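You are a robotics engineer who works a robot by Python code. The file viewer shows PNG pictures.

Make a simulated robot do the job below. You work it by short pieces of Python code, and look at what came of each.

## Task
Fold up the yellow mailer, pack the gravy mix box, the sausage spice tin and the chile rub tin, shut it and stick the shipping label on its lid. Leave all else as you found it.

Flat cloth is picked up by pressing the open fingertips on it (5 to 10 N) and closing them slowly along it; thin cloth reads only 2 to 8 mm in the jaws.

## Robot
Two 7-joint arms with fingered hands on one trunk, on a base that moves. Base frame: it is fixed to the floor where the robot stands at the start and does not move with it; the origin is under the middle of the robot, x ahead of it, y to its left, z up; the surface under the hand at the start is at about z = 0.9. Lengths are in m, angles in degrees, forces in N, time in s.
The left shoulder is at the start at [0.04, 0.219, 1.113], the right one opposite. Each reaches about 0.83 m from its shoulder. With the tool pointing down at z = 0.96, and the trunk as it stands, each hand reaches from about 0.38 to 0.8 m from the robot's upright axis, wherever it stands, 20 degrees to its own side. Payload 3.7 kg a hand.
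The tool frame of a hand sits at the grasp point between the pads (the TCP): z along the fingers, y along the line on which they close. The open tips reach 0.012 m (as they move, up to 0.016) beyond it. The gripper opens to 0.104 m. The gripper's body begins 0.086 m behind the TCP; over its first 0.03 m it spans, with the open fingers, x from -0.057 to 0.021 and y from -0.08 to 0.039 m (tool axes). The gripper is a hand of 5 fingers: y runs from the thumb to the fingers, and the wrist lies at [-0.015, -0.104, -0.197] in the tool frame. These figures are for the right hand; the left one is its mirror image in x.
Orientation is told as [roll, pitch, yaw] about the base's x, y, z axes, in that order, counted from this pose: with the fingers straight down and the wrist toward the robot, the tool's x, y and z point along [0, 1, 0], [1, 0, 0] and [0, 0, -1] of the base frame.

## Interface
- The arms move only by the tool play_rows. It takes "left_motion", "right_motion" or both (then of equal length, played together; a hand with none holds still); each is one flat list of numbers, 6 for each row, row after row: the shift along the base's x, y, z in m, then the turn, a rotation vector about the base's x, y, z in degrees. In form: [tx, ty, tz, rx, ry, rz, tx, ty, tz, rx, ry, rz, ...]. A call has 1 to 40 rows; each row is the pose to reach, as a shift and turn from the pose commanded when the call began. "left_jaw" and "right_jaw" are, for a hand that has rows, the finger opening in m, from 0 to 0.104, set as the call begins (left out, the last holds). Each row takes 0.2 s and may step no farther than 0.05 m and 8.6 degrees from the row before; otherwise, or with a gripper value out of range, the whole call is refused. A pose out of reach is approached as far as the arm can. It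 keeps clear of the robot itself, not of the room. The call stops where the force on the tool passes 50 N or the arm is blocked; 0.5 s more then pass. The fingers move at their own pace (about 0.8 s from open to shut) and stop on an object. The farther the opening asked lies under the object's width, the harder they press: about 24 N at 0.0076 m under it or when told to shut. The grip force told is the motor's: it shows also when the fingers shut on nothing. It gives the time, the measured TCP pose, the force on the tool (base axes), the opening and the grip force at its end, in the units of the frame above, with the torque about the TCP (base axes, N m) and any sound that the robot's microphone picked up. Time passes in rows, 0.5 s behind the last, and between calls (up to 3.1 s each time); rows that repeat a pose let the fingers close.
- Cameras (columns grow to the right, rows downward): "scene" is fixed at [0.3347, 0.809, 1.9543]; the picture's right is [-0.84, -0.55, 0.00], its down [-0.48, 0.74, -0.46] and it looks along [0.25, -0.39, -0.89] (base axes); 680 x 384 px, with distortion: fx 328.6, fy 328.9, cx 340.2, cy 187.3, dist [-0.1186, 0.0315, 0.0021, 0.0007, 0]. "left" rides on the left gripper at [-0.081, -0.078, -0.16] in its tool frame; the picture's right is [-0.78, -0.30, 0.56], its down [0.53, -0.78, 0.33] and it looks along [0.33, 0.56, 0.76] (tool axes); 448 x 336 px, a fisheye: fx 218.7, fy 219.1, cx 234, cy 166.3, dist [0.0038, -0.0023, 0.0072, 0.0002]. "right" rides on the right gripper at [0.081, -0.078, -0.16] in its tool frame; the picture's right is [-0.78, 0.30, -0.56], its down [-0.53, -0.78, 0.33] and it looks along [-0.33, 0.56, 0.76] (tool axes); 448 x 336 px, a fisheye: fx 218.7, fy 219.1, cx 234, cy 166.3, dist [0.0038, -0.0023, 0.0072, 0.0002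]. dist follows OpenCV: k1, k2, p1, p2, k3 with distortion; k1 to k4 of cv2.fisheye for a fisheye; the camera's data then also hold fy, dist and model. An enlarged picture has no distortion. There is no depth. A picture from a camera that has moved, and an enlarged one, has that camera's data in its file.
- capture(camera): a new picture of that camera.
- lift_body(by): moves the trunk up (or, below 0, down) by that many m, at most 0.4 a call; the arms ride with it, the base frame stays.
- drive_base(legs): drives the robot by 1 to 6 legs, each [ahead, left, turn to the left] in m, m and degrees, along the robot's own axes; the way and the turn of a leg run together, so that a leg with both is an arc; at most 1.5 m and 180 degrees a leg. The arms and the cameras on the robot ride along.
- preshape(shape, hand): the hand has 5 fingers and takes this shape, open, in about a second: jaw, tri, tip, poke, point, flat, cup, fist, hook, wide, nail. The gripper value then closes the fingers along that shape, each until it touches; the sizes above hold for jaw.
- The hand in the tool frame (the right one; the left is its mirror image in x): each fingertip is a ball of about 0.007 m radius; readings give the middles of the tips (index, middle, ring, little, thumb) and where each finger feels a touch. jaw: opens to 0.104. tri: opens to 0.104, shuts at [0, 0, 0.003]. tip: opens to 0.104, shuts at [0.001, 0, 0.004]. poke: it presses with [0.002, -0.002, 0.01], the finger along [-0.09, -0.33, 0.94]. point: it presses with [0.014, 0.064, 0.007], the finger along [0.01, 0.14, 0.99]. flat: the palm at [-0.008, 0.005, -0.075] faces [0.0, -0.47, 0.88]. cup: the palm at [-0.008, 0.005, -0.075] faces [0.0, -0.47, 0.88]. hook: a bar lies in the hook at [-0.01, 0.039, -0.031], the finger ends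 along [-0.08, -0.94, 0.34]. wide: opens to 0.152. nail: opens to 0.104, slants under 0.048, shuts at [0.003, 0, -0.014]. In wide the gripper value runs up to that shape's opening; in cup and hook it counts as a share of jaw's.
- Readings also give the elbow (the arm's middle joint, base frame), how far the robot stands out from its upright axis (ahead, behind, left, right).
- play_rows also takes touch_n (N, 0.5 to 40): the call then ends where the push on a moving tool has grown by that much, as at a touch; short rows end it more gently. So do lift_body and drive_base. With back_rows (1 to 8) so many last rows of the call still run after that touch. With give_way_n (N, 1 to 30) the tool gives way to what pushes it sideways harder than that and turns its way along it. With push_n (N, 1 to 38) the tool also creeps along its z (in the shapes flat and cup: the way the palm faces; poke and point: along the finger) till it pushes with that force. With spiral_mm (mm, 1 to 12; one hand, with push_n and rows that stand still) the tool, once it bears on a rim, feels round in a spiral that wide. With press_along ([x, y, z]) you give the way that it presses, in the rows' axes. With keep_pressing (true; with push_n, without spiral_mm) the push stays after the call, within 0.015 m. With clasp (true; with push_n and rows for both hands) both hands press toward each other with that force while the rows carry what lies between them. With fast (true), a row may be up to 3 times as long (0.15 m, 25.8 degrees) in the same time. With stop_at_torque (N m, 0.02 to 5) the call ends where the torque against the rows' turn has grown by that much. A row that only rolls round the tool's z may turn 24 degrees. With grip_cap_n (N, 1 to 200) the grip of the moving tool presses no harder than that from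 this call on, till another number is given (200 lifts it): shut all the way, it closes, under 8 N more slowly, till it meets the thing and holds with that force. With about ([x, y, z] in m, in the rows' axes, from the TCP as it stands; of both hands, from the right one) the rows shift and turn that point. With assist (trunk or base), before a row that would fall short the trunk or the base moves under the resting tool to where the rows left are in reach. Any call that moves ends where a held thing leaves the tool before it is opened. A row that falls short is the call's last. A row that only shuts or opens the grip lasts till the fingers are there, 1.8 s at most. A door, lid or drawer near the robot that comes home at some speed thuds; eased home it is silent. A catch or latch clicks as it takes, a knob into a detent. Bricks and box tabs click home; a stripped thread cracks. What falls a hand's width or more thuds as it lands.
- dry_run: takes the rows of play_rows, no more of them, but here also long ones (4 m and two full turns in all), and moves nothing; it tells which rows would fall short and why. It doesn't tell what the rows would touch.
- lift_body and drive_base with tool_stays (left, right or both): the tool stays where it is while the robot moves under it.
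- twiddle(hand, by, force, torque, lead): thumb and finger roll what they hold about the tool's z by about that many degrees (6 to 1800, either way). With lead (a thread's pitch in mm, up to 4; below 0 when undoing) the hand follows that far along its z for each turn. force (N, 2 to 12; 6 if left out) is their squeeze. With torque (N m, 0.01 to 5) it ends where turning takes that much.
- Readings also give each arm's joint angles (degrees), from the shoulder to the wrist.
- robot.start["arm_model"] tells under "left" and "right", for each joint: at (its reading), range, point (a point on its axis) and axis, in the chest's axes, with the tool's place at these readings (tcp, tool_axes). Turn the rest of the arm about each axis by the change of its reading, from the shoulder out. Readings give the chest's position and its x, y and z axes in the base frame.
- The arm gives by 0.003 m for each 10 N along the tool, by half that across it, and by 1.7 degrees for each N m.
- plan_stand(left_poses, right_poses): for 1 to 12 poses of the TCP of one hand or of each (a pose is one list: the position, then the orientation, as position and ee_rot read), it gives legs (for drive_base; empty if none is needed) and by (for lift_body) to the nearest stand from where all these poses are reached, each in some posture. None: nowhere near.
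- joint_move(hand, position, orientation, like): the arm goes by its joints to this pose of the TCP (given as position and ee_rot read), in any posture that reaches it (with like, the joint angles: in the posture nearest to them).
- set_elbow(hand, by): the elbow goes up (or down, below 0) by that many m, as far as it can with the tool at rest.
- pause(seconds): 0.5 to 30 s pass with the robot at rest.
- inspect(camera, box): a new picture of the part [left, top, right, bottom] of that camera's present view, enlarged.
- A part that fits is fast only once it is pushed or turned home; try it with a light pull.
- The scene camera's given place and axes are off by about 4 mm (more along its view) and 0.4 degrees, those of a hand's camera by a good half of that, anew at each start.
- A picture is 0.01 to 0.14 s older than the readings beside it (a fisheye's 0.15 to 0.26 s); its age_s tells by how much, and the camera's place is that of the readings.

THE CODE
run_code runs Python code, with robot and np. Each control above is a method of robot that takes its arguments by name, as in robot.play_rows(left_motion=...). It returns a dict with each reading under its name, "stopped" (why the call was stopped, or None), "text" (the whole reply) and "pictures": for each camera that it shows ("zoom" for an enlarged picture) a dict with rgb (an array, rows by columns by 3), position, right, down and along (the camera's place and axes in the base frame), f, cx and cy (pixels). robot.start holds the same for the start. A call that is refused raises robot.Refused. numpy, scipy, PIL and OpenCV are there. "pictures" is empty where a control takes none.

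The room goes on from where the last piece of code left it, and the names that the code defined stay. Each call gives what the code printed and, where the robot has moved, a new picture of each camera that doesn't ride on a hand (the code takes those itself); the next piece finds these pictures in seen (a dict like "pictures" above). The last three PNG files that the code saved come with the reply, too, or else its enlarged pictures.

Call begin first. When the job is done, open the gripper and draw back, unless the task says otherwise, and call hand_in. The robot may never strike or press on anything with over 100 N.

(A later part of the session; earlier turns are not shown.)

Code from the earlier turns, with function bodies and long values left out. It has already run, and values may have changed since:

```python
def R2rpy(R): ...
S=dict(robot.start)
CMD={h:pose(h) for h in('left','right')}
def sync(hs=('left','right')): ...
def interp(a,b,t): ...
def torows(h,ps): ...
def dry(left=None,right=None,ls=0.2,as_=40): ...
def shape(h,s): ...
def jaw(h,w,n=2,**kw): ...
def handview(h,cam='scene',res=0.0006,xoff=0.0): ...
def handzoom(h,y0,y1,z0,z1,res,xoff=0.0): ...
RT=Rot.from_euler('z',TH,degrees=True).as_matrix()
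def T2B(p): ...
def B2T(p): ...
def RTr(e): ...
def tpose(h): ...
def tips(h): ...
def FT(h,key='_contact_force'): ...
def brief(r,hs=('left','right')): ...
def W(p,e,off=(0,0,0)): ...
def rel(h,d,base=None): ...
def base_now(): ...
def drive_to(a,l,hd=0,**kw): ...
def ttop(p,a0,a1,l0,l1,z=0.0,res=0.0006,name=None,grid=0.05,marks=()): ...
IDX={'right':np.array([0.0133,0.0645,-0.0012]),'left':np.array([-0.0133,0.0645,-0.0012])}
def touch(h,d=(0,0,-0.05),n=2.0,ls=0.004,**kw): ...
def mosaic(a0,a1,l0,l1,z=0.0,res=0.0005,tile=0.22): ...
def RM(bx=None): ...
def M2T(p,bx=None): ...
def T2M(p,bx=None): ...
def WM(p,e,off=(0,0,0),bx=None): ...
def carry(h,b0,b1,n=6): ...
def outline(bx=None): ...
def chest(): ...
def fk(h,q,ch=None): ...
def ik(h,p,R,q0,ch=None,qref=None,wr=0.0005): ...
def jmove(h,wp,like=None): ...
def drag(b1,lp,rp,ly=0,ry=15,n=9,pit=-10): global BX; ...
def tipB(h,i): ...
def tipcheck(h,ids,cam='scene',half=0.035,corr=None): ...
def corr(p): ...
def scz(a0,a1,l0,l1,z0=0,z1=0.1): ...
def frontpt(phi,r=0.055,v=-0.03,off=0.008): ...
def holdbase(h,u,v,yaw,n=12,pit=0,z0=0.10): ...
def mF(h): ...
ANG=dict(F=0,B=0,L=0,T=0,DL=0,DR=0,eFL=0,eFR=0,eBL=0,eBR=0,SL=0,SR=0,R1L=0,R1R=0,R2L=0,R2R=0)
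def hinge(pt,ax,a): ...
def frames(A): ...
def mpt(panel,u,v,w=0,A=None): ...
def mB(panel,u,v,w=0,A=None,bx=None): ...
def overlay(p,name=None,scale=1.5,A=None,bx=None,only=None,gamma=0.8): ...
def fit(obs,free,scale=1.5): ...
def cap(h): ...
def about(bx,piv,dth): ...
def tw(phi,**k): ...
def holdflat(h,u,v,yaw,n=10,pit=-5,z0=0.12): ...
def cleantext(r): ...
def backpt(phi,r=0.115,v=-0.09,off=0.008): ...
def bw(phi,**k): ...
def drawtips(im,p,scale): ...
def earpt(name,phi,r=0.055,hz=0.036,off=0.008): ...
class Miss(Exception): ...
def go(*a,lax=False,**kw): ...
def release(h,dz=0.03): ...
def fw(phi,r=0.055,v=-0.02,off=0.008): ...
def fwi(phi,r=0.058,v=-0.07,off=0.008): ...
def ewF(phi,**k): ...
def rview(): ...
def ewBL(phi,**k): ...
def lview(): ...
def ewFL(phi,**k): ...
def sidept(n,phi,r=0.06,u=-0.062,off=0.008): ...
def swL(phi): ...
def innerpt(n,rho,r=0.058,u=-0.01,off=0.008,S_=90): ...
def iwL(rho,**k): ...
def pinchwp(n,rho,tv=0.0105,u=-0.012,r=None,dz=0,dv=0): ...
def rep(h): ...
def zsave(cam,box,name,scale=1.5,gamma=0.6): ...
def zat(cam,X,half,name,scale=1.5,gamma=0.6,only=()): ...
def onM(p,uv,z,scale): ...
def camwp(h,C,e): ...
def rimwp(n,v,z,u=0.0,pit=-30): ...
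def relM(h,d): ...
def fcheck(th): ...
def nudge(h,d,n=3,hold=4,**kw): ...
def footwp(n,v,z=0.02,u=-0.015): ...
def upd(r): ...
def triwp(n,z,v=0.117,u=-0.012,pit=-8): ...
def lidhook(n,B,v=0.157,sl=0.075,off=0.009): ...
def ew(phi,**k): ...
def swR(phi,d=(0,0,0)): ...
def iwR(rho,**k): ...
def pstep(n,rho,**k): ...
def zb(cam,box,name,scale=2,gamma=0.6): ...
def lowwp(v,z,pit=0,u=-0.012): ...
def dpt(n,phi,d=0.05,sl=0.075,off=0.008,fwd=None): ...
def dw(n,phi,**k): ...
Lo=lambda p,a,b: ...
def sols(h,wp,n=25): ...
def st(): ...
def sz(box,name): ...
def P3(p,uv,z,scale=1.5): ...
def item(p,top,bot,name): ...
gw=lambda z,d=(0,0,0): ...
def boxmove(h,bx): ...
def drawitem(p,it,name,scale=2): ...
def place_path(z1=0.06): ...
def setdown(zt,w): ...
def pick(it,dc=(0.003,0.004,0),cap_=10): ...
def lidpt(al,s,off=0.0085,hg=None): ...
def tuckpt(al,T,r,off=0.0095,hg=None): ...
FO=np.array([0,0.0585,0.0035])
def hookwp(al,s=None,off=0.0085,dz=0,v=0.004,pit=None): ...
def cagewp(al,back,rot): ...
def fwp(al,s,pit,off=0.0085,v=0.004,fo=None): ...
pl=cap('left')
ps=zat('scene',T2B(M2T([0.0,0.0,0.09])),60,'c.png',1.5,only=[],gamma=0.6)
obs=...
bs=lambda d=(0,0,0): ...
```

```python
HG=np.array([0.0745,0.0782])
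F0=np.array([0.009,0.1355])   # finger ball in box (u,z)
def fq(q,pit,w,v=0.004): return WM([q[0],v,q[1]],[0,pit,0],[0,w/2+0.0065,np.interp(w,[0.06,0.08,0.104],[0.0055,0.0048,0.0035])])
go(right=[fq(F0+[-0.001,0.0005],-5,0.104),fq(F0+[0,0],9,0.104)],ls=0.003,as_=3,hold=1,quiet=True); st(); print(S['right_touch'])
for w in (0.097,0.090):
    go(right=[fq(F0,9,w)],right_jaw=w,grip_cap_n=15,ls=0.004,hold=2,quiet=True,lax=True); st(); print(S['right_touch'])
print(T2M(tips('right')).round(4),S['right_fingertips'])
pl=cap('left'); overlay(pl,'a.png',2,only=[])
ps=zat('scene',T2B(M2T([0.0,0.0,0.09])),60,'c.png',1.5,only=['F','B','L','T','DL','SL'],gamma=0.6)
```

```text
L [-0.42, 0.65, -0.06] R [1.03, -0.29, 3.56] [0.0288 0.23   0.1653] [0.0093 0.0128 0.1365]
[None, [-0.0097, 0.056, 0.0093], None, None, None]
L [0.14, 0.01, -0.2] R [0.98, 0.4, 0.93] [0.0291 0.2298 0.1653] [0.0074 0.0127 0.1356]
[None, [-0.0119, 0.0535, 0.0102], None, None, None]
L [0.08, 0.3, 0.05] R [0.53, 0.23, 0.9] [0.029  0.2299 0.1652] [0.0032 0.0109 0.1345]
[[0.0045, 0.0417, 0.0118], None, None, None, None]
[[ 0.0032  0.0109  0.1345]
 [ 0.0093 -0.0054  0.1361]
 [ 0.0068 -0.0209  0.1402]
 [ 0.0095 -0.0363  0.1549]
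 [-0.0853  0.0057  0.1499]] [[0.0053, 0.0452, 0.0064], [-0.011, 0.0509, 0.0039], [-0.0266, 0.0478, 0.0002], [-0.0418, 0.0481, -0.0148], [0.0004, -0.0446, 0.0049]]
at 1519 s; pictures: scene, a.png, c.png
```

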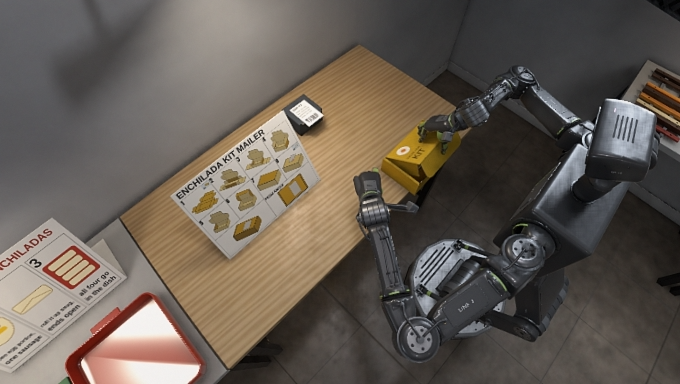

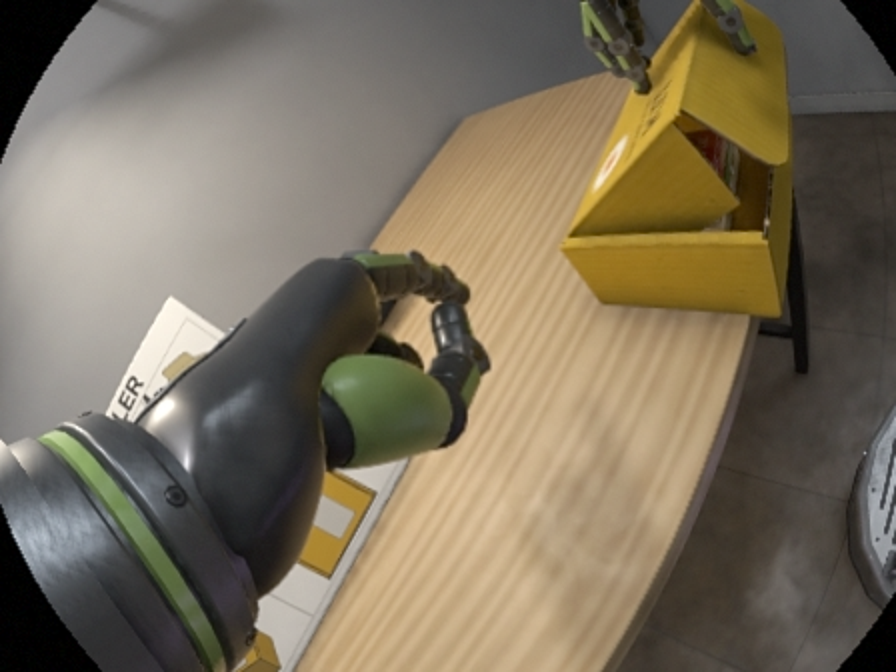

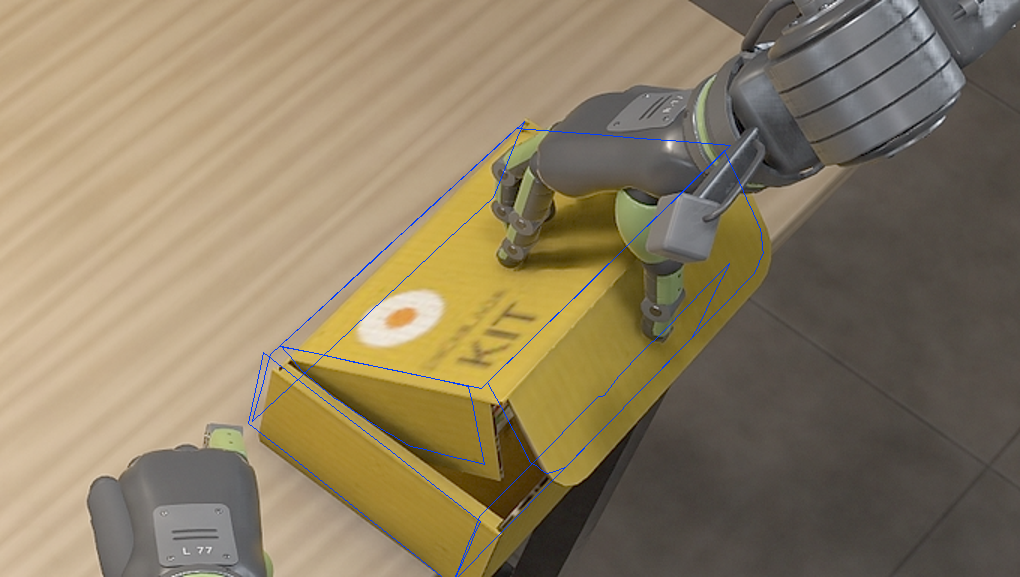

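```python
obs=[(ps,'base',0.077,0.1198,(261,439)),(ps,'SL',0.078,0.1973,(274,371)),(ps,'SL',-0.078,0.1973,(500,533)),(ps,'L',0.305,0.1098,(503,402)),(ps,'DL',0.2735,0.1768,(501,478)),(ps,'SR',0.078,-0.1973,(529,122)),(ps,'L',0.154,0.1098,(289,362)),(ps,'T',0.357,0.1045,(553,475))]
fit(obs,['a','l','t','L','T'])
go(left=[bs((0.01,0.22,0.09)),bs((0.028,0.1,0.05)),bs((0.02,0,0))],ls=0.02,quiet=True); st()
pl=cap('left'); overlay(pl,'a.png',2,only=['B','L','SL'])
ps=zat('scene',T2B(M2T([0.02,0.0,0.09])),60,'c.png',1.5,only=['F','B','L','T','DL','SL'],gamma=0.6)
print(T2M(tips('left')).round(4)); print(T2M(tips('right')).round(4))
```

```text
{'a': 0.0568, 'l': 0.3318, 't': 1.6168, 'L': 51.9117, 'T': 77.3277} res mm [0.3, 0.2, 1.1, -1.6, -0.4, 0.4, -1.5, 0.6, 0.6, -0.2, -1.6, 1.0, 1.6, -0.4, -0.0, 0.2]
left p [0.1556, 0.6098, 0.1096] r [-0.2, -15.5, -83.4] F [-0.6, -0.0, -0.1] idx [0.1487, 0.5483, 0.1269] w 0.096 g 0.0
STOPPED: stopped in row 9 (right hand): the held thing left the tool; the commanded pose is now the measured one
Traceback (most recent call last):
  File "code190", line 3, in <module>
    go(left=[bs((0.01,0.22,0.09)),bs((0.028,0.1,0.05)),bs((0.02,0,0))],ls=0.02,quiet=True); st()
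    ~~^^^^^^^^^^^^^^^^^^^^^^^^^^^^^^^^^^^^^^^^^^^^^^^^^^^^^^^^^^^^^^^^^^^^^^^^^^^^^^^^^^^^
  File "code53", line 7, in go
    if not lax and (r['bad'] or (r['stopped'] and 'touch_n' not in kw)): raise Miss('fell short or stopped')
                                                                         ^^^^^^^^^^^^^^^^^^^^^^^^^^^^^^^^^^^
Miss: fell short or stopped
at 1521 s; pictures: scene
```

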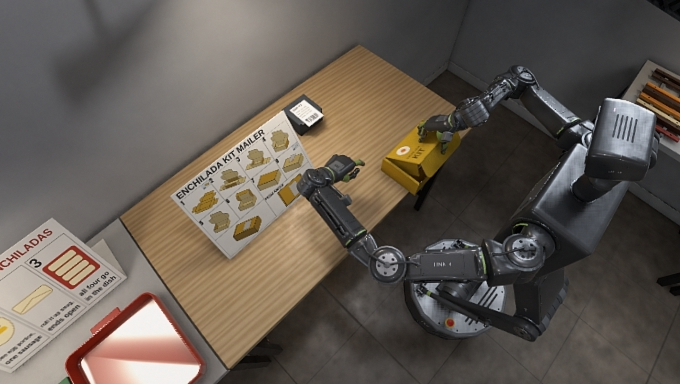

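```python
sync(); print(S['right_gripper_width'],S['right_finger_force'],S['right_touch'],S['right_fingertips']); print(T2M(tips('right')).round(4))
pl=cap('left'); overlay(pl,'a.png',2,only=['F','B','L','T','DL','SL'])
ps=zat('scene',T2B(M2T([0.02,0.0,0.09])),60,'c.png',1.5,only=['F','B','L','T','DL','SL'],gamma=0.6)
```

```text
0.0919 5.4 [[0.0049, 0.0419, 0.0121], None, None, None, None] [[0.0054, 0.044, 0.0065], [-0.011, 0.0501, 0.0042], [-0.0266, 0.0478, 0.0002], [-0.043, 0.0479, -0.0141], [0.0004, -0.0446, 0.0049]]
[[ 0.009   0.0104  0.1353]
 [ 0.015  -0.0062  0.1366]
 [ 0.013  -0.0218  0.1409]
 [ 0.0148 -0.0382  0.155 ]
 [-0.0783  0.0075  0.1506]]
at 1521 s; pictures: a.png, c.png
```

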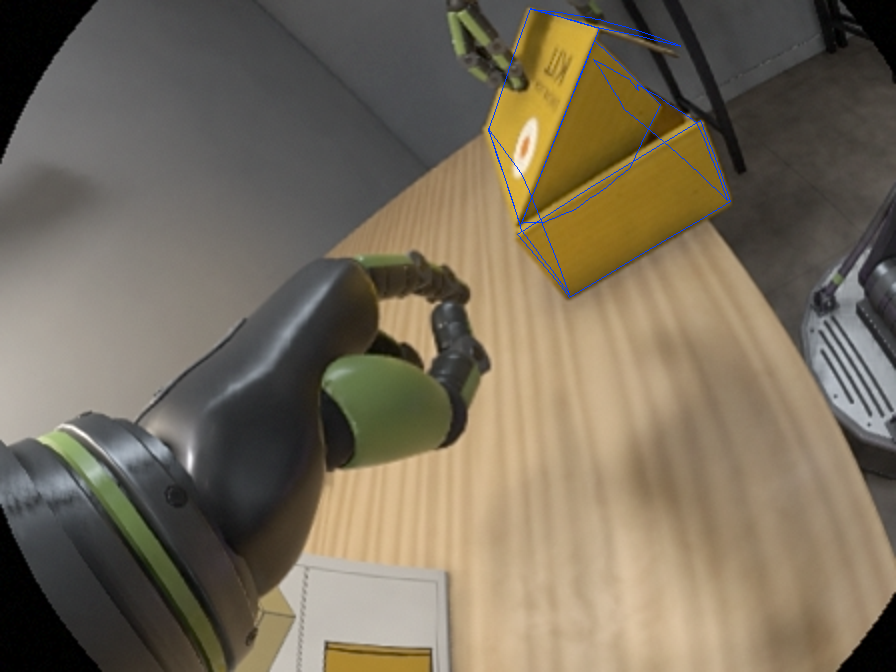

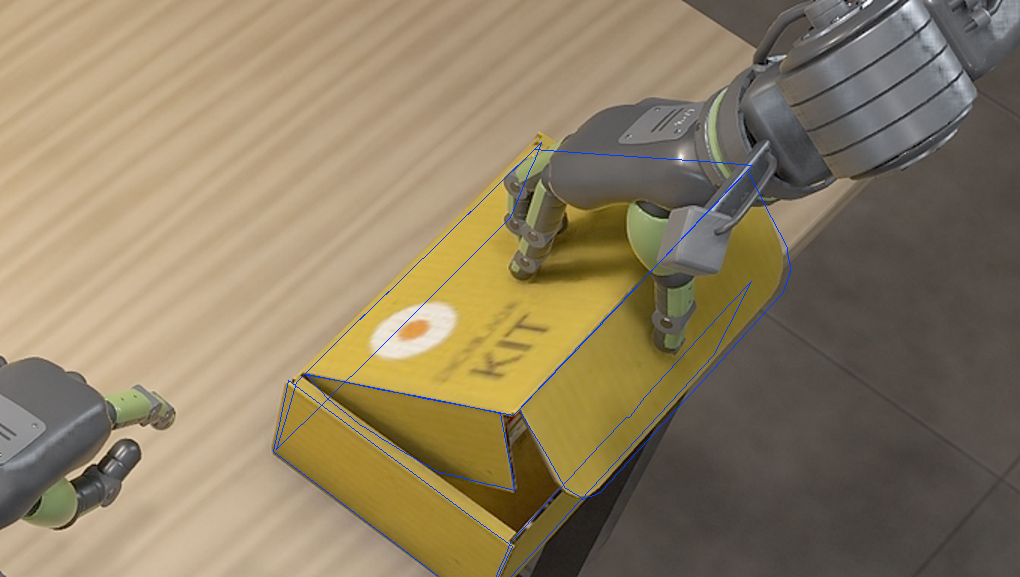

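```python
for k in range(3):
    r=go(left=[bs((0.028,0.1,0.05)),bs((0.02,0,0))] if k==0 else [bs((0.02,0,0))],ls=0.02,quiet=True,lax=True)
    if not r['stopped']: break
st()
go(left=[bs((0.001,0,0))],ls=0.003,hold=2,lax=True); st()
pl=cap('left'); overlay(pl,'a.png',2,only=['B','L','SL'])
ps=zat('scene',T2B(M2T([0.02,0.0,0.09])),60,'c.png',1.5,only=['F','B','L','T','DL','SL'],gamma=0.6)
pr=cap('right'); overlay(pr,'b.png',2,only=['F','L','T','SL'])
print(T2M(tips('left')).round(4)); print(T2M(tips('right')).round(4),S['right_gripper_width'],S['right_finger_force'])
```

```text
left p [0.1683, 0.5517, 0.0901] r [-0.1, -15.4, -83.4] F [-0.1, -0.4, 0.4] idx [0.1612, 0.4907, 0.1065] w 0.096 g 0.0
STOPPED: stopped in row 5 (right hand): the held thing left the tool; the commanded pose is now the measured one
L [0.08, 0.3, 0.05] R [0.53, 0.23, 0.9] [0.104  0.0119 0.0415] [0.0202 0.0088 0.1353]
    left_touch: [-, -, -, -, [-0.0235, 0.0084, -0.0281]] | right_touch: [-, [-0.0108, 0.0475, 0.0104], -, -, [-0.0002, -0.048, 0.0065]]
left p [0.1494, 0.4093, 0.0267] r [0.0, -14.9, -83.6] F [2.3, 0.9, 0.6] idx [0.1422, 0.3482, 0.0425] w 0.096 g 0.2
L [2.03, 1.11, -0.3] R [-0.49, -0.69, 0.53] [0.0858 0.014  0.0425] [0.02   0.009  0.1348]
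[[0.0858 0.014  0.0425]
 [0.1028 0.097  0.0802]
 [0.1179 0.1018 0.0856]
 [0.1296 0.1044 0.0885]
 [0.0788 0.0511 0.0602]]
[[ 0.02    0.009   0.1348]
 [ 0.0193 -0.0073  0.1349]
 [ 0.02   -0.024   0.1389]
 [ 0.0207 -0.0383  0.155 ]
 [-0.0843  0.0054  0.1549]] 0.0886 0.0
at 1527 s; pictures: scene, a.png, c.png, b.png
```

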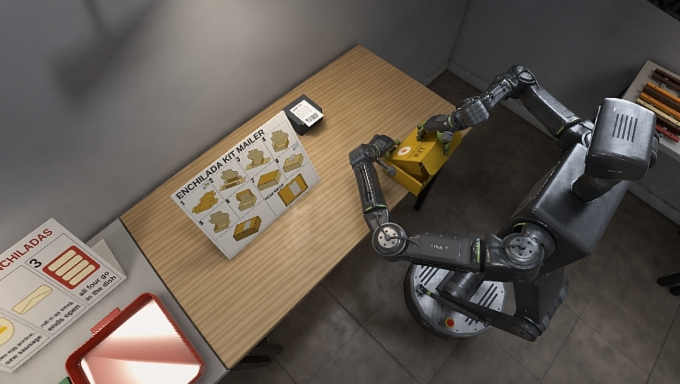

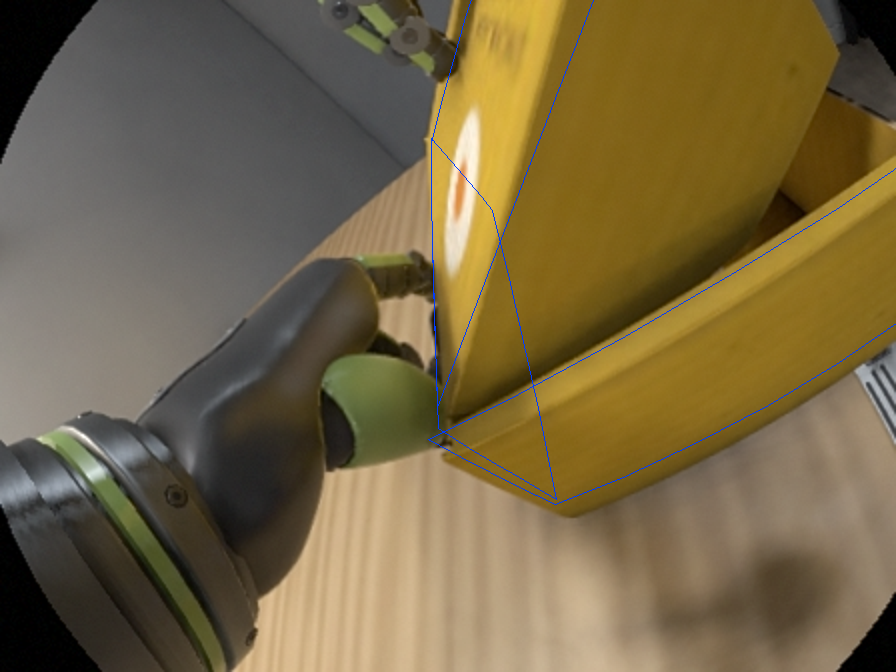

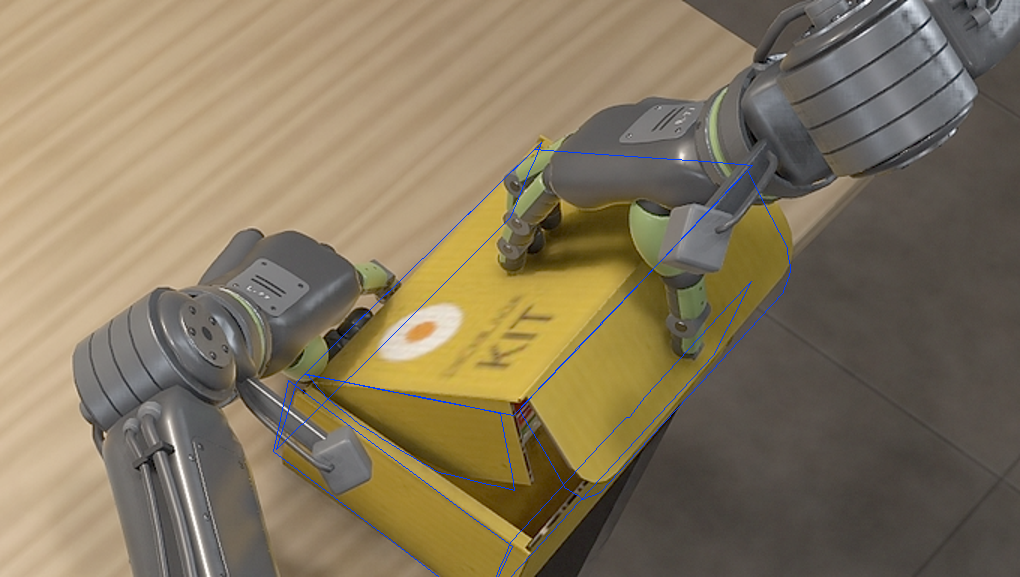

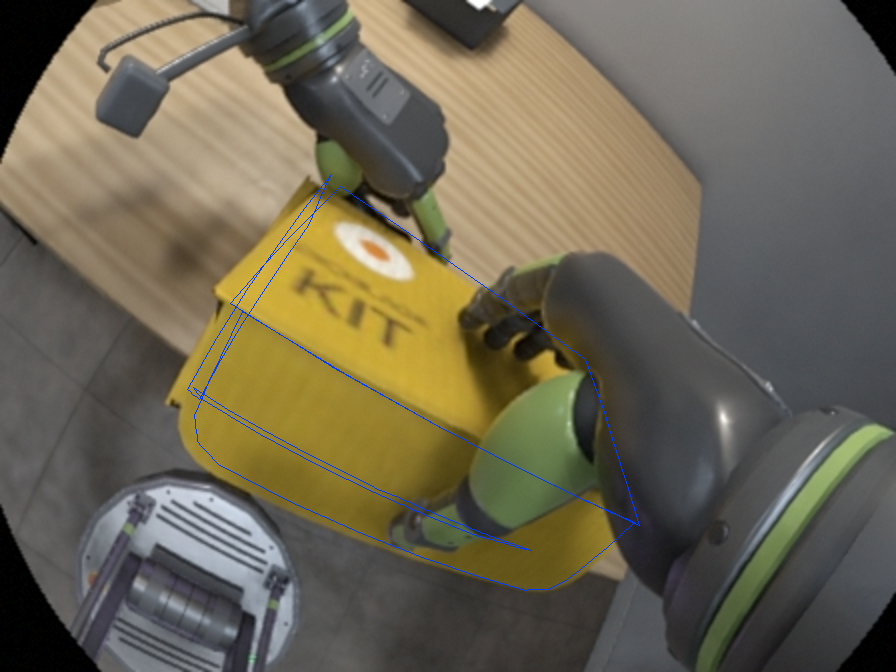

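```python
bs2=lambda u,v=0.0,z=0.045: WM(np.array([u,v,z]),[0,-15,-102],IDX['left'])
w=[relM('left',(0.02,0,0)),bs2(0.112)]
r=dry(left=w,ls=0.1)
if 'every row' in r['text']:
    go(left=w,ls=0.01,as_=4,quiet=True,lax=True,hold=1); st()
    print(T2M(tips('left')).round(4)); print(T2M(tips('right')).round(4),S['right_gripper_width'],S['right_finger_force'],S['right_touch'])
    ps=zat('scene',T2B(M2T([0.01,0.0,0.09])),60,'c.png',1.5,only=[],gamma=0.6)
    pl=cap('left'); overlay(pl,'a.png',2,only=[])
```

```text
every row is in reach
left fingertips at the last pose, as now bent (base frame): [[0.558, 0.074, 0.943], [0.61, 0.14, 0.98], [0.625, 0.138, 0.985], [0.637, 0.135, 0.989], [0.569, 0.109, 0.961]]
L [2.03, 1.11, -0.3] R [-0.49, -0.69, 0.53] [ 0.1125 -0.0012  0.0439] [0.0202 0.0083 0.1351]
[[ 0.1125 -0.0012  0.0439]
 [ 0.1528  0.0734  0.0815]
 [ 0.1687  0.0736  0.0868]
 [ 0.1806  0.0726  0.0897]
 [ 0.1157  0.036   0.0614]]
[[ 0.0202  0.0083  0.1351]
 [ 0.0195 -0.0079  0.1352]
 [ 0.0201 -0.0246  0.1392]
 [ 0.0208 -0.0388  0.1553]
 [-0.0843  0.0059  0.1532]] 0.089 0.0 [None, [-0.0108, 0.0492, 0.01], None, None, [-0.0001, -0.0475, 0.0073]]
at 1529 s; pictures: scene, c.png, a.png
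```

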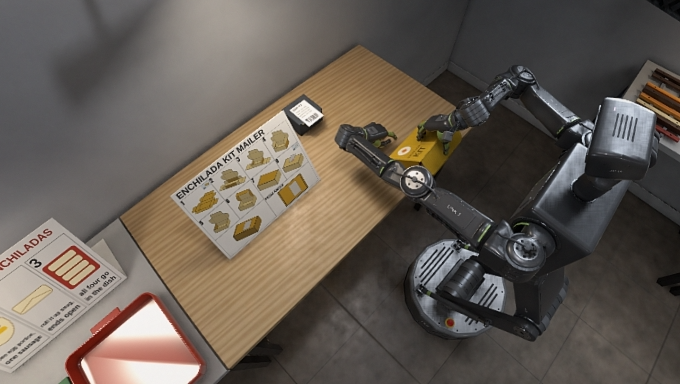

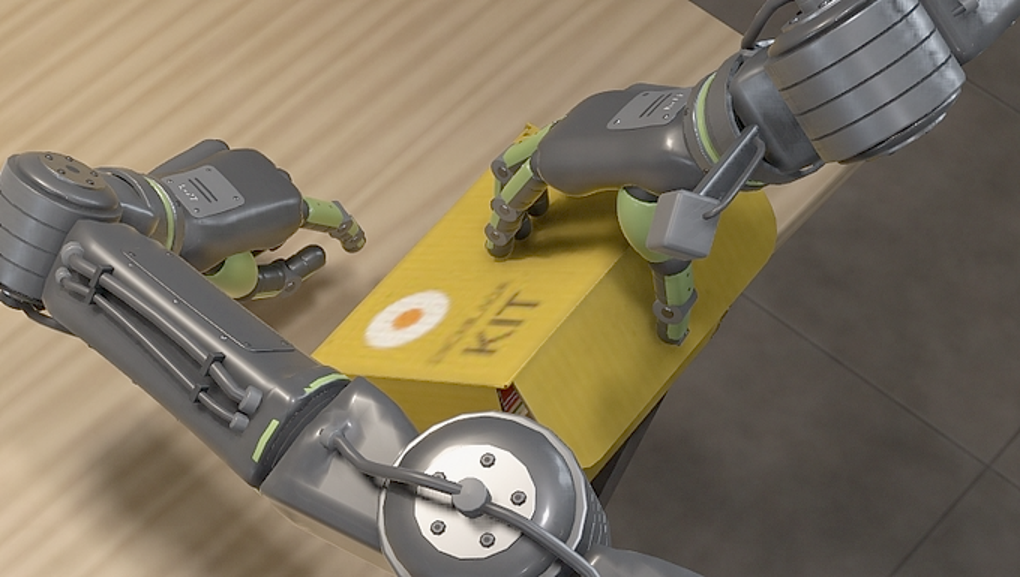

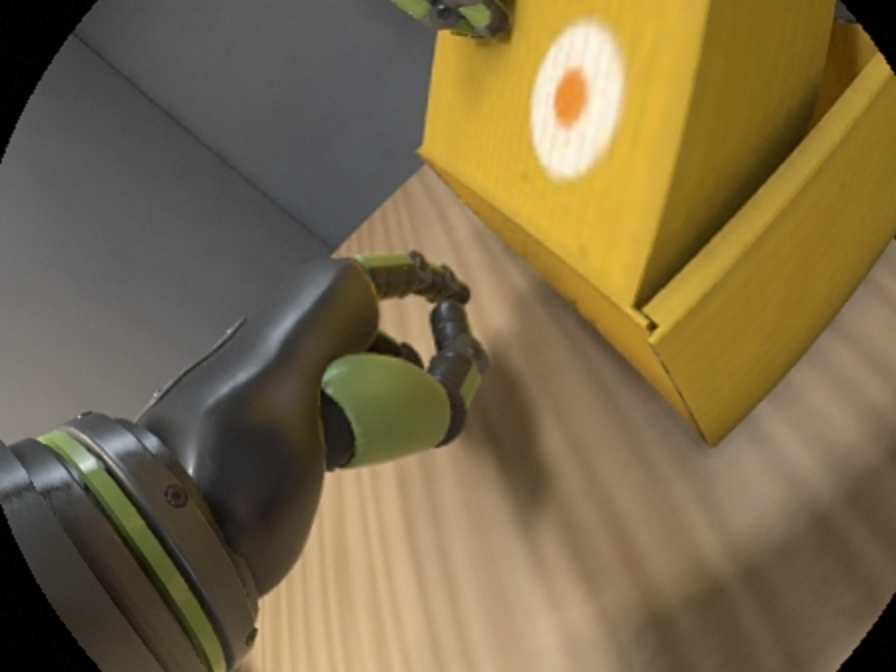

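```python
sc=lambda uv,k=0.75:(uv[0]*k,uv[1]*k)
obs=[(pl,'SL',0.078,0.1973,sc((651,341))),(pl,'base',0.077,0.1198,sc((713,446))),(pl,'SR',0.078,-0.1973,sc((418,153))),(pl,'L',0.154,0.1098,sc((636,306))),(ps,'L',0.305,0.1098,(508,385)),(ps,'SR',0.078,-0.1973,(530,125))]
fit(obs,['a','l','t','L'])
pr=cap('right'); overlay(pr,'b.png',2,only=['F','L','T','SL'])
overlay(ps,'c.png',1.5,only=['F','B','L','T','DL','SL'],gamma=0.6)
print(T2M(tips('left')).round(4)); print(T2M(tips('right')).round(4)); print(B2T(S['left_elbow']),S['left_joint angles'],S['right_joint angles'],S['right_fingertips'])
```

```text
{'a': 0.052, 'l': 0.3321, 't': 3.1962, 'L': 46.0364} res mm [-1.0, -2.3, -0.8, -2.8, 1.0, 0.6, -0.6, -0.9, -2.6, 1.3, -2.6, 1.5]
[[ 0.1172 -0.0048  0.0439]
 [ 0.1595  0.0687  0.0815]
 [ 0.1755  0.0684  0.0868]
 [ 0.1873  0.0671  0.0897]
 [ 0.1215  0.0322  0.0614]]
[[ 0.0252  0.0073  0.1351]
 [ 0.024  -0.009   0.1352]
 [ 0.0242 -0.0256  0.1392]
 [ 0.0245 -0.0399  0.1553]
 [-0.0793  0.0077  0.1532]]
[-0.05551834  0.54752849  0.2476    ] [78.5, 0.4, -66.7, 6.3, 117.4, -87.9, -100.0] [88.2, 20.7, -76.9, 111.6, 64.4, -100.9, 84.6] [[0.0053, 0.0524, 0.0046], [-0.011, 0.052, 0.0045], [-0.0276, 0.0524, 0.0004], [-0.0418, 0.0509, -0.0157], [0.0005, -0.0535, 0.0032]]
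at 1529 s; pictures: b.png, c.png
```

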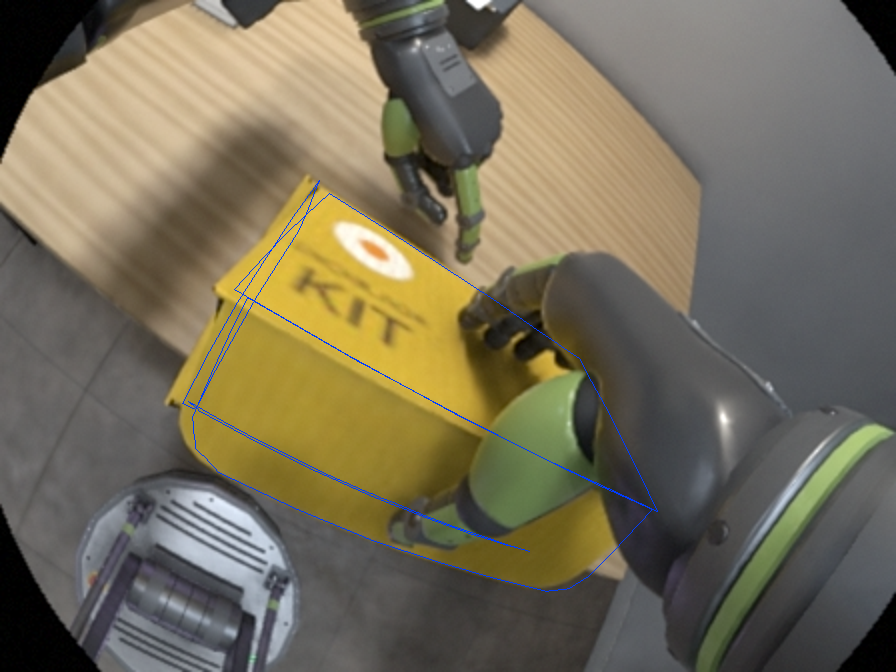

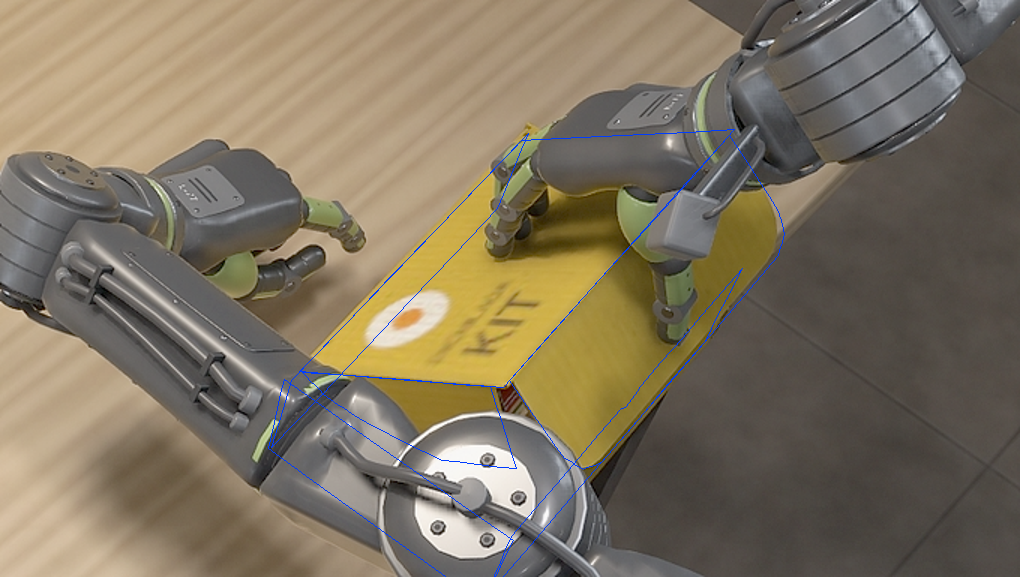

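```python
go(left=[bs2(0.092,v=0.003)],ls=0.008,quiet=True,lax=True,hold=1); st(); print(S['left_touch'])
for u in (0.088,0.085,0.082,0.079):
    go(left=[bs2(u,v=0.003)],ls=0.003,quiet=True,lax=True,hold=2); print(u,end=' '); st(); print(S.get('left_touch'),'touch' in S['text'] if 'text' in S else '')
    if np.linalg.norm(mF('left'))>0.7: break
ps=zat('scene',T2B(M2T([0.01,0.0,0.09])),60,'c.png',1.5,only=['F','B','L','T','DL','SL'],gamma=0.6)
pr=cap('right'); overlay(pr,'b.png',2,only=['F','L','T','SL'])
print(T2M(tips('right')).round(4),S['left_joint angles'])
```

```text
L [2.03, 1.11, -0.3] R [-0.49, -0.69, 0.53] [0.09   0.0033 0.0438] [0.0248 0.0078 0.1352]
Traceback (most recent call last):
  File "code195", line 1, in <module>
    go(left=[bs2(0.092,v=0.003)],ls=0.008,quiet=True,lax=True,hold=1); st(); print(S['left_touch'])
                                                                                   ~^^^^^^^^^^^^^^
KeyError: 'left_touch'
at 1531 s; pictures: scene
```

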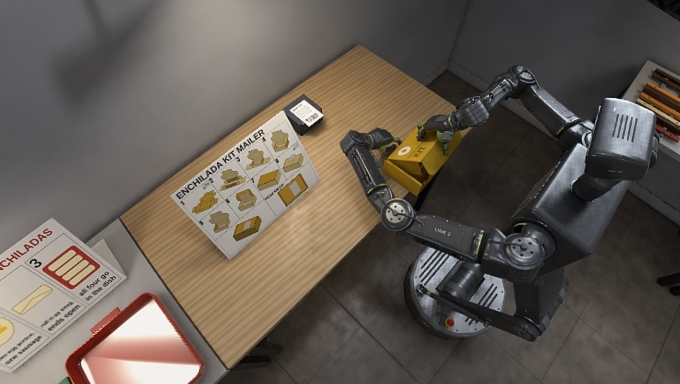

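```python
for u in (0.088,0.085,0.082,0.079):
    go(left=[bs2(u,v=0.003)],ls=0.003,quiet=True,lax=True,hold=2); print(u,end=' '); st(); print(S.get('left_touch'))
    if S.get('left_touch'): break
ps=zat('scene',T2B(M2T([0.01,0.0,0.09])),60,'c.png',1.5,only=[],gamma=0.6)
pr=cap('right'); overlay(pr,'b.png',2,only=['F','L','T','SL'])
print(T2M(tips('right')).round(4),S['left_joint angles'])
```

```text
0.088 L [-0.12, 0.18, -0.3] R [0.08, 0.07, 0.15] [0.0876 0.0033 0.0438] [0.0253 0.0074 0.1353]
None
0.085 L [0.72, -0.31, 0.22] R [0.12, 0.01, 0.58] [0.0841 0.0029 0.045 ] [0.0251 0.0076 0.1351]
[[-0.0198, 0.0639, 0.001], None, None, None, None]
[[ 0.0251  0.0076  0.1351]
 [ 0.0231 -0.0088  0.1369]
 [ 0.0241 -0.0253  0.1392]
 [ 0.0245 -0.0397  0.1553]
 [-0.0793  0.008   0.1532]] [70.8, 19.9, -68.4, 48.8, 117.4, -75.7, -80.1]
at 1532 s; pictures: scene, c.png, b.png
```

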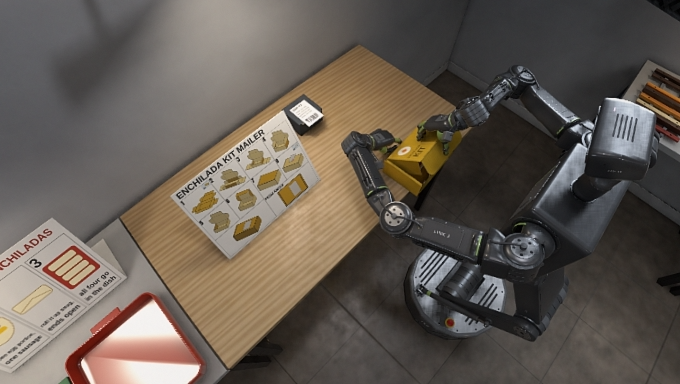

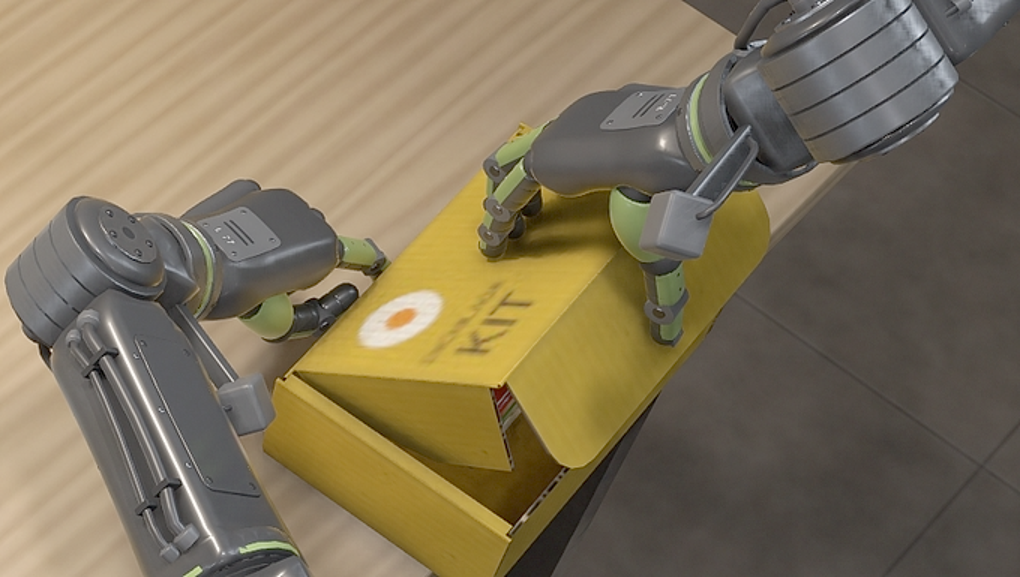

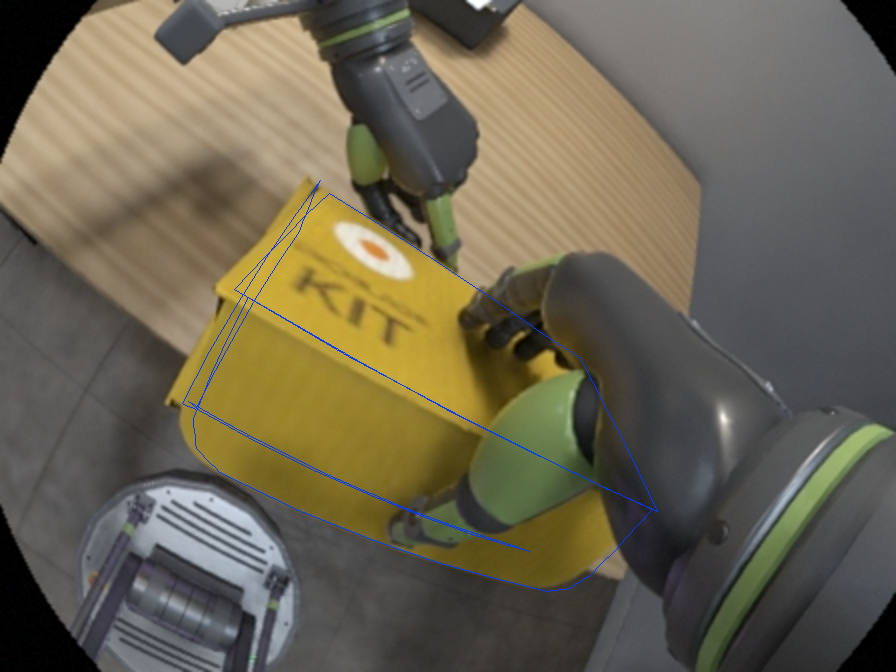

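```python
TH_=np.array([-0.0535,0.0032]); FI_=np.array([0.052,0.0045]); D_=np.linalg.norm(FI_-TH_)
def cage(al,T,r=0.047,off_t=0.008,off_f=0.009,extra=0.0,v=0.004,show=False):
    t=tuckpt(al,T,r,off_t)+[extra,0]
    ss=np.linspace(0.02,0.14,1201); Q=np.array([lidpt(al,s,off_f) for s in ss]); i=np.argmin(np.abs(np.linalg.norm(Q-t,axis=1)-D_)); f=Q[i]
    pit=-np.degrees(np.arctan2(f[1]-t[1],f[0]-t[0]))-np.degrees(np.arctan2(FI_[1]-TH_[1],FI_[0]-TH_[0]))
    if show: print(al,T,'thumb',t.round(4),'finger',f.round(4),'s',round(ss[i],3),'pitch',round(pit,1),'tip',tuckpt(al,T,0.0695,0).round(4))
    return WM([t[0],v+0.003,t[1]],[0,pit,0],[0,TH_[0],TH_[1]])
seq=[(41,83,0),(39,90,0.001),(36,100,0.002),(33.5,107,0.003),(32,110,0.003)]
ws=[cage(a,T,extra=x,show=True) for a,T,x in seq]
cage(26,110,extra=0.003,show=True); cage(22,107,extra=0.003,show=True)
r=dry(right=ws+[cage(26,110,extra=0.003),cage(22,107,extra=0.003)])
if 'every row' in r['text']:
    go(right=ws,ls=0.004,as_=3,hold=2,lax=True); st()
    print(T2M(tips('right')).round(4))
    pr=cap('right'); overlay(pr,'b.png',2,only=[])
    z1=zb('right',(70,150,200,290),'a.png',2)
    ps=zat('scene',T2B(M2T([-0.04,0.06,0.10])),36,'c.png',1.5,only=[],gamma=0.6)
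```

```text
41 83 thumb [-0.0797  0.1518] finger [0.0243 0.1338] s 0.074 pitch 9.1 tip [-0.0911  0.1308]
39 90 thumb [-0.0776  0.1417] finger [0.027  0.1282] s 0.068 pitch 6.6 tip [-0.0866  0.1192]
36 100 thumb [-0.0735  0.1282] finger [0.0317 0.1204] s 0.059 pitch 3.5 tip [-0.0781  0.1045]
33.5 107 thumb [-0.0694  0.1188] finger [0.036  0.1145] s 0.052 pitch 1.6 tip [-0.0712  0.0949]
32 110 thumb [-0.0682  0.1139] finger [0.0374 0.112 ] s 0.049 pitch 0.3 tip [-0.068   0.0902]
26 110 thumb [-0.0711  0.0985] finger [0.034 0.108] s 0.05 pitch -5.9 tip [-0.0685  0.0753]
22 107 thumb [-0.0746  0.0886] finger [0.0295 0.1061] s 0.052 pitch -10.2 tip [-0.0716  0.0655]
every row is in reach
right fingertips at the last pose, as now bent (base frame): [[0.476, 0.101, 1.006], [0.474, 0.085, 1.007], [0.472, 0.068, 1.01], [0.465, 0.055, 1.025], [0.373, 0.11, 0.988]]
    left_touch: [[-0.0198, 0.0648, 0.0028], -, -, -, -] | right_touch: [[0.006, 0.0484, 0.0082], [-0.0117, 0.0488, 0.0093], -, -, [-0.0006, -0.0469, 0.0046]]
right p [0.0366, 0.3381, 0.1176] r [0.1, 0.1, 3.1] F [-3.5, 0.7, 3.7] idx [0.0886, 0.3462, 0.1129] w 0.0892 g 0.1
L [2.24, 0.48, 0.17] R [-4.05, 0.13, 3.16] [0.0857 0.0031 0.0451] [0.0373 0.0121 0.1129]
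[[ 0.0373  0.0121  0.1129]
 [ 0.0369 -0.004   0.1131]
 [ 0.0373 -0.0208  0.1171]
 [ 0.0358 -0.035   0.1331]
 [-0.0686  0.0075  0.1145]]
at 1535 s; pictures: scene, b.png, a.png, c.png
```

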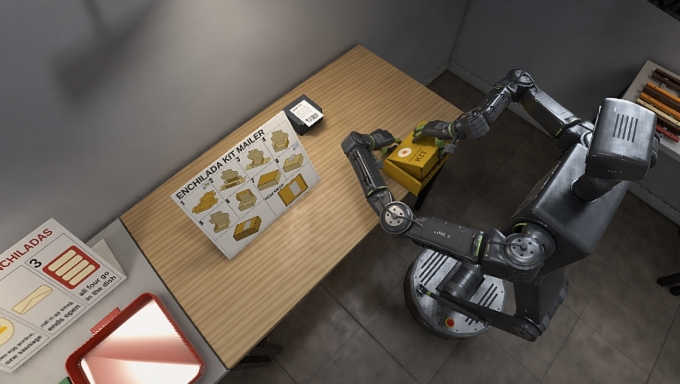

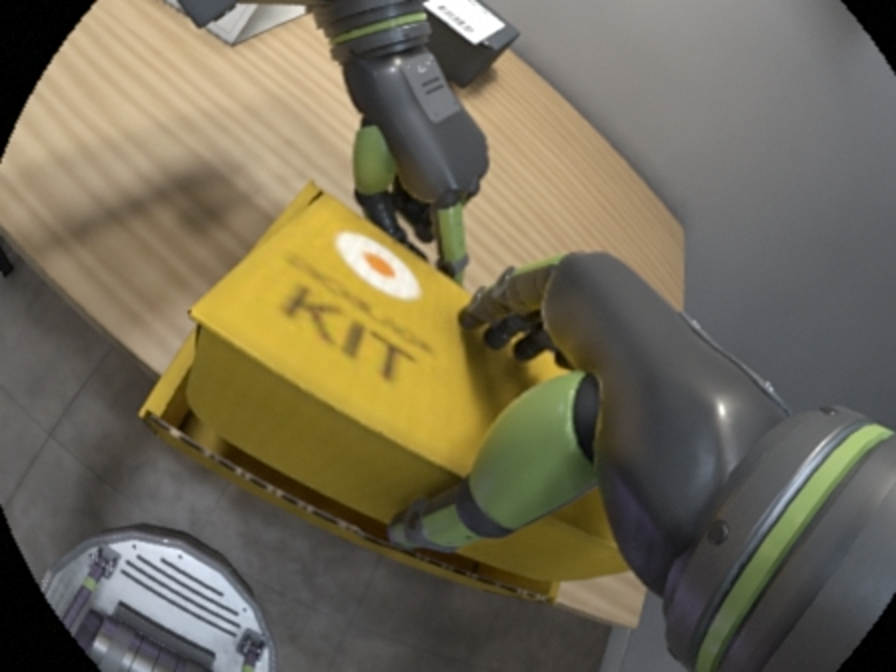

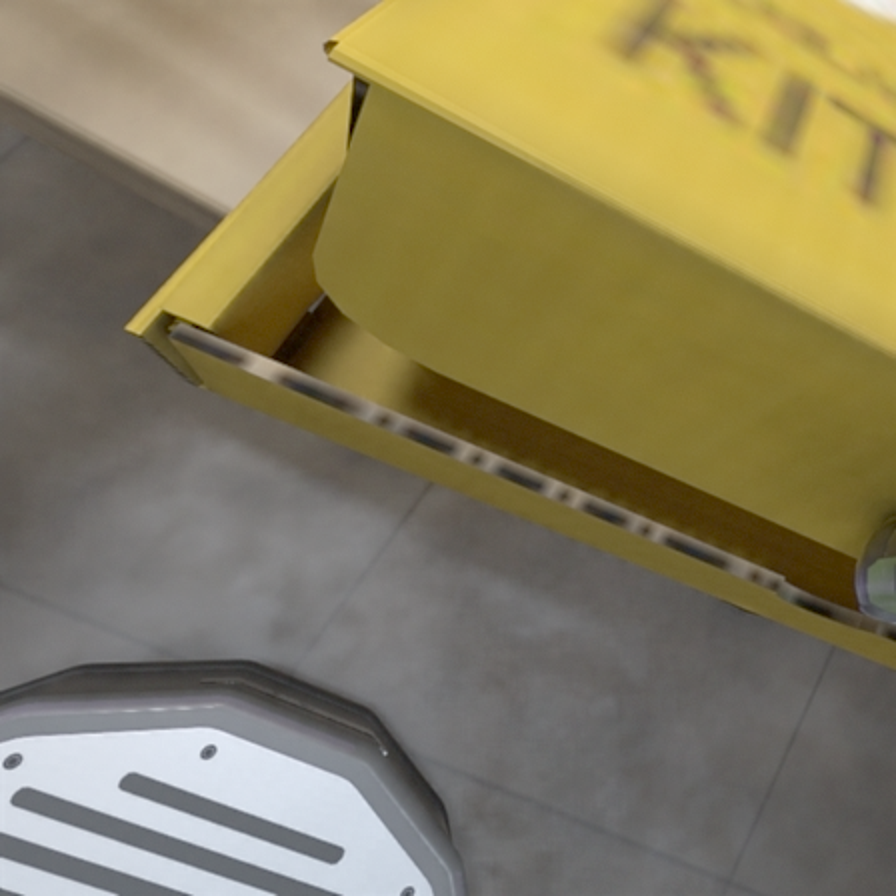

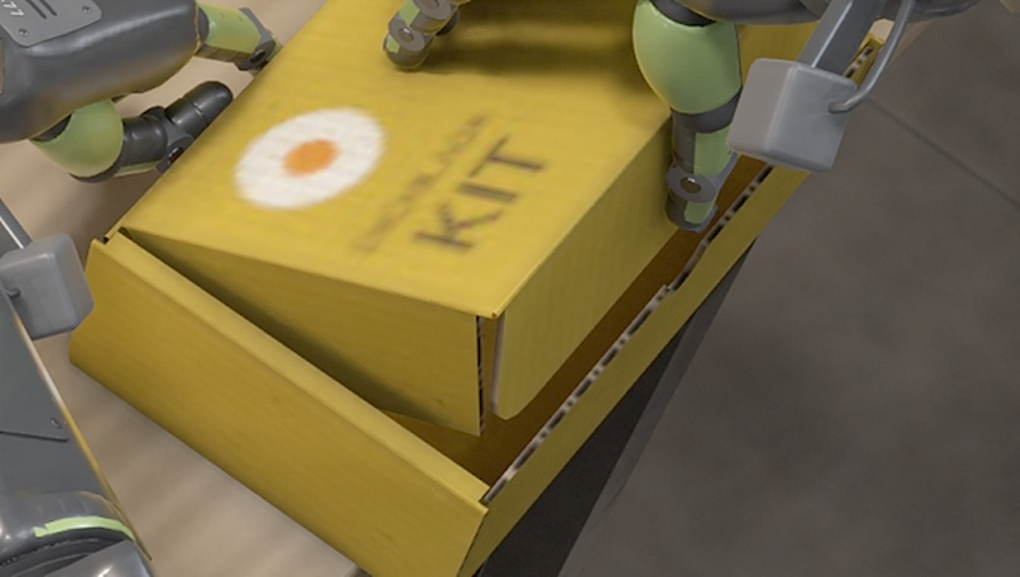

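```python
go(right=[cage(26,109,extra=0.0015),cage(22,106,extra=0.001)],ls=0.004,as_=3,hold=1,lax=True); st()
z1=zb('right',(70,150,200,290),'a.png',2)
F=np.array(S['right_contact_force'])
if abs(F[2])<8:
    go(right=[cage(21,97,r=0.044,show=True),cage(19,90,r=0.036,show=True)],ls=0.004,as_=3,hold=2,lax=True); st()
print(T2M(tips('right')).round(4))
pr=cap('right'); overlay(pr,'b.png',2,only=[])
ps=zat('scene',T2B(M2T([-0.04,0.06,0.10])),36,'c.png',1.5,only=[],gamma=0.6)
```

```text
left_touch: [[-0.0196, 0.0655, 0.0017], -, -, -, -] | right_touch: [-, -, -, -, [0.0002, -0.0461, 0.0053]]
right p [0.0282, 0.3372, 0.1026] r [-0.0, -10.6, 3.4] F [-1.2, -0.1, 1.3] idx [0.0801, 0.3456, 0.1077] w 0.0903 g 0.0
L [2.24, 0.48, 0.17] R [-4.05, 0.13, 3.16] [0.0853 0.0021 0.0452] [0.0288 0.012  0.1077]
21 97 thumb [-0.0849  0.0916] finger [0.0192 0.1091] s 0.063 pitch -10.3 tip [-0.0833  0.0649]
19 90 thumb [-0.0876  0.0959] finger [0.0173 0.1074] s 0.064 pitch -7.0 tip [-0.0909  0.0616]
    right_touch: [[0.0056, 0.0487, 0.0089], [-0.0119, 0.0536, 0.0109], -, -, -]
right p [0.0206, 0.3353, 0.1065] r [0.1, -7.4, 3.1] F [2.5, -0.2, 4.1] idx [0.0728, 0.3434, 0.1087] w 0.091 g 0.0
L [0.03, 0.1, -0.04] R [2.36, 0.37, 3.19] [0.0848 0.0021 0.0449] [0.0214 0.0102 0.1087]
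[[ 0.0214  0.0102  0.1087]
 [ 0.0211 -0.0056  0.111 ]
 [ 0.0208 -0.0228  0.1128]
 [ 0.0172 -0.037   0.1286]
 [-0.0836  0.0045  0.0964]]
at 1539 s; pictures: scene, a.png, b.png, c.png
```

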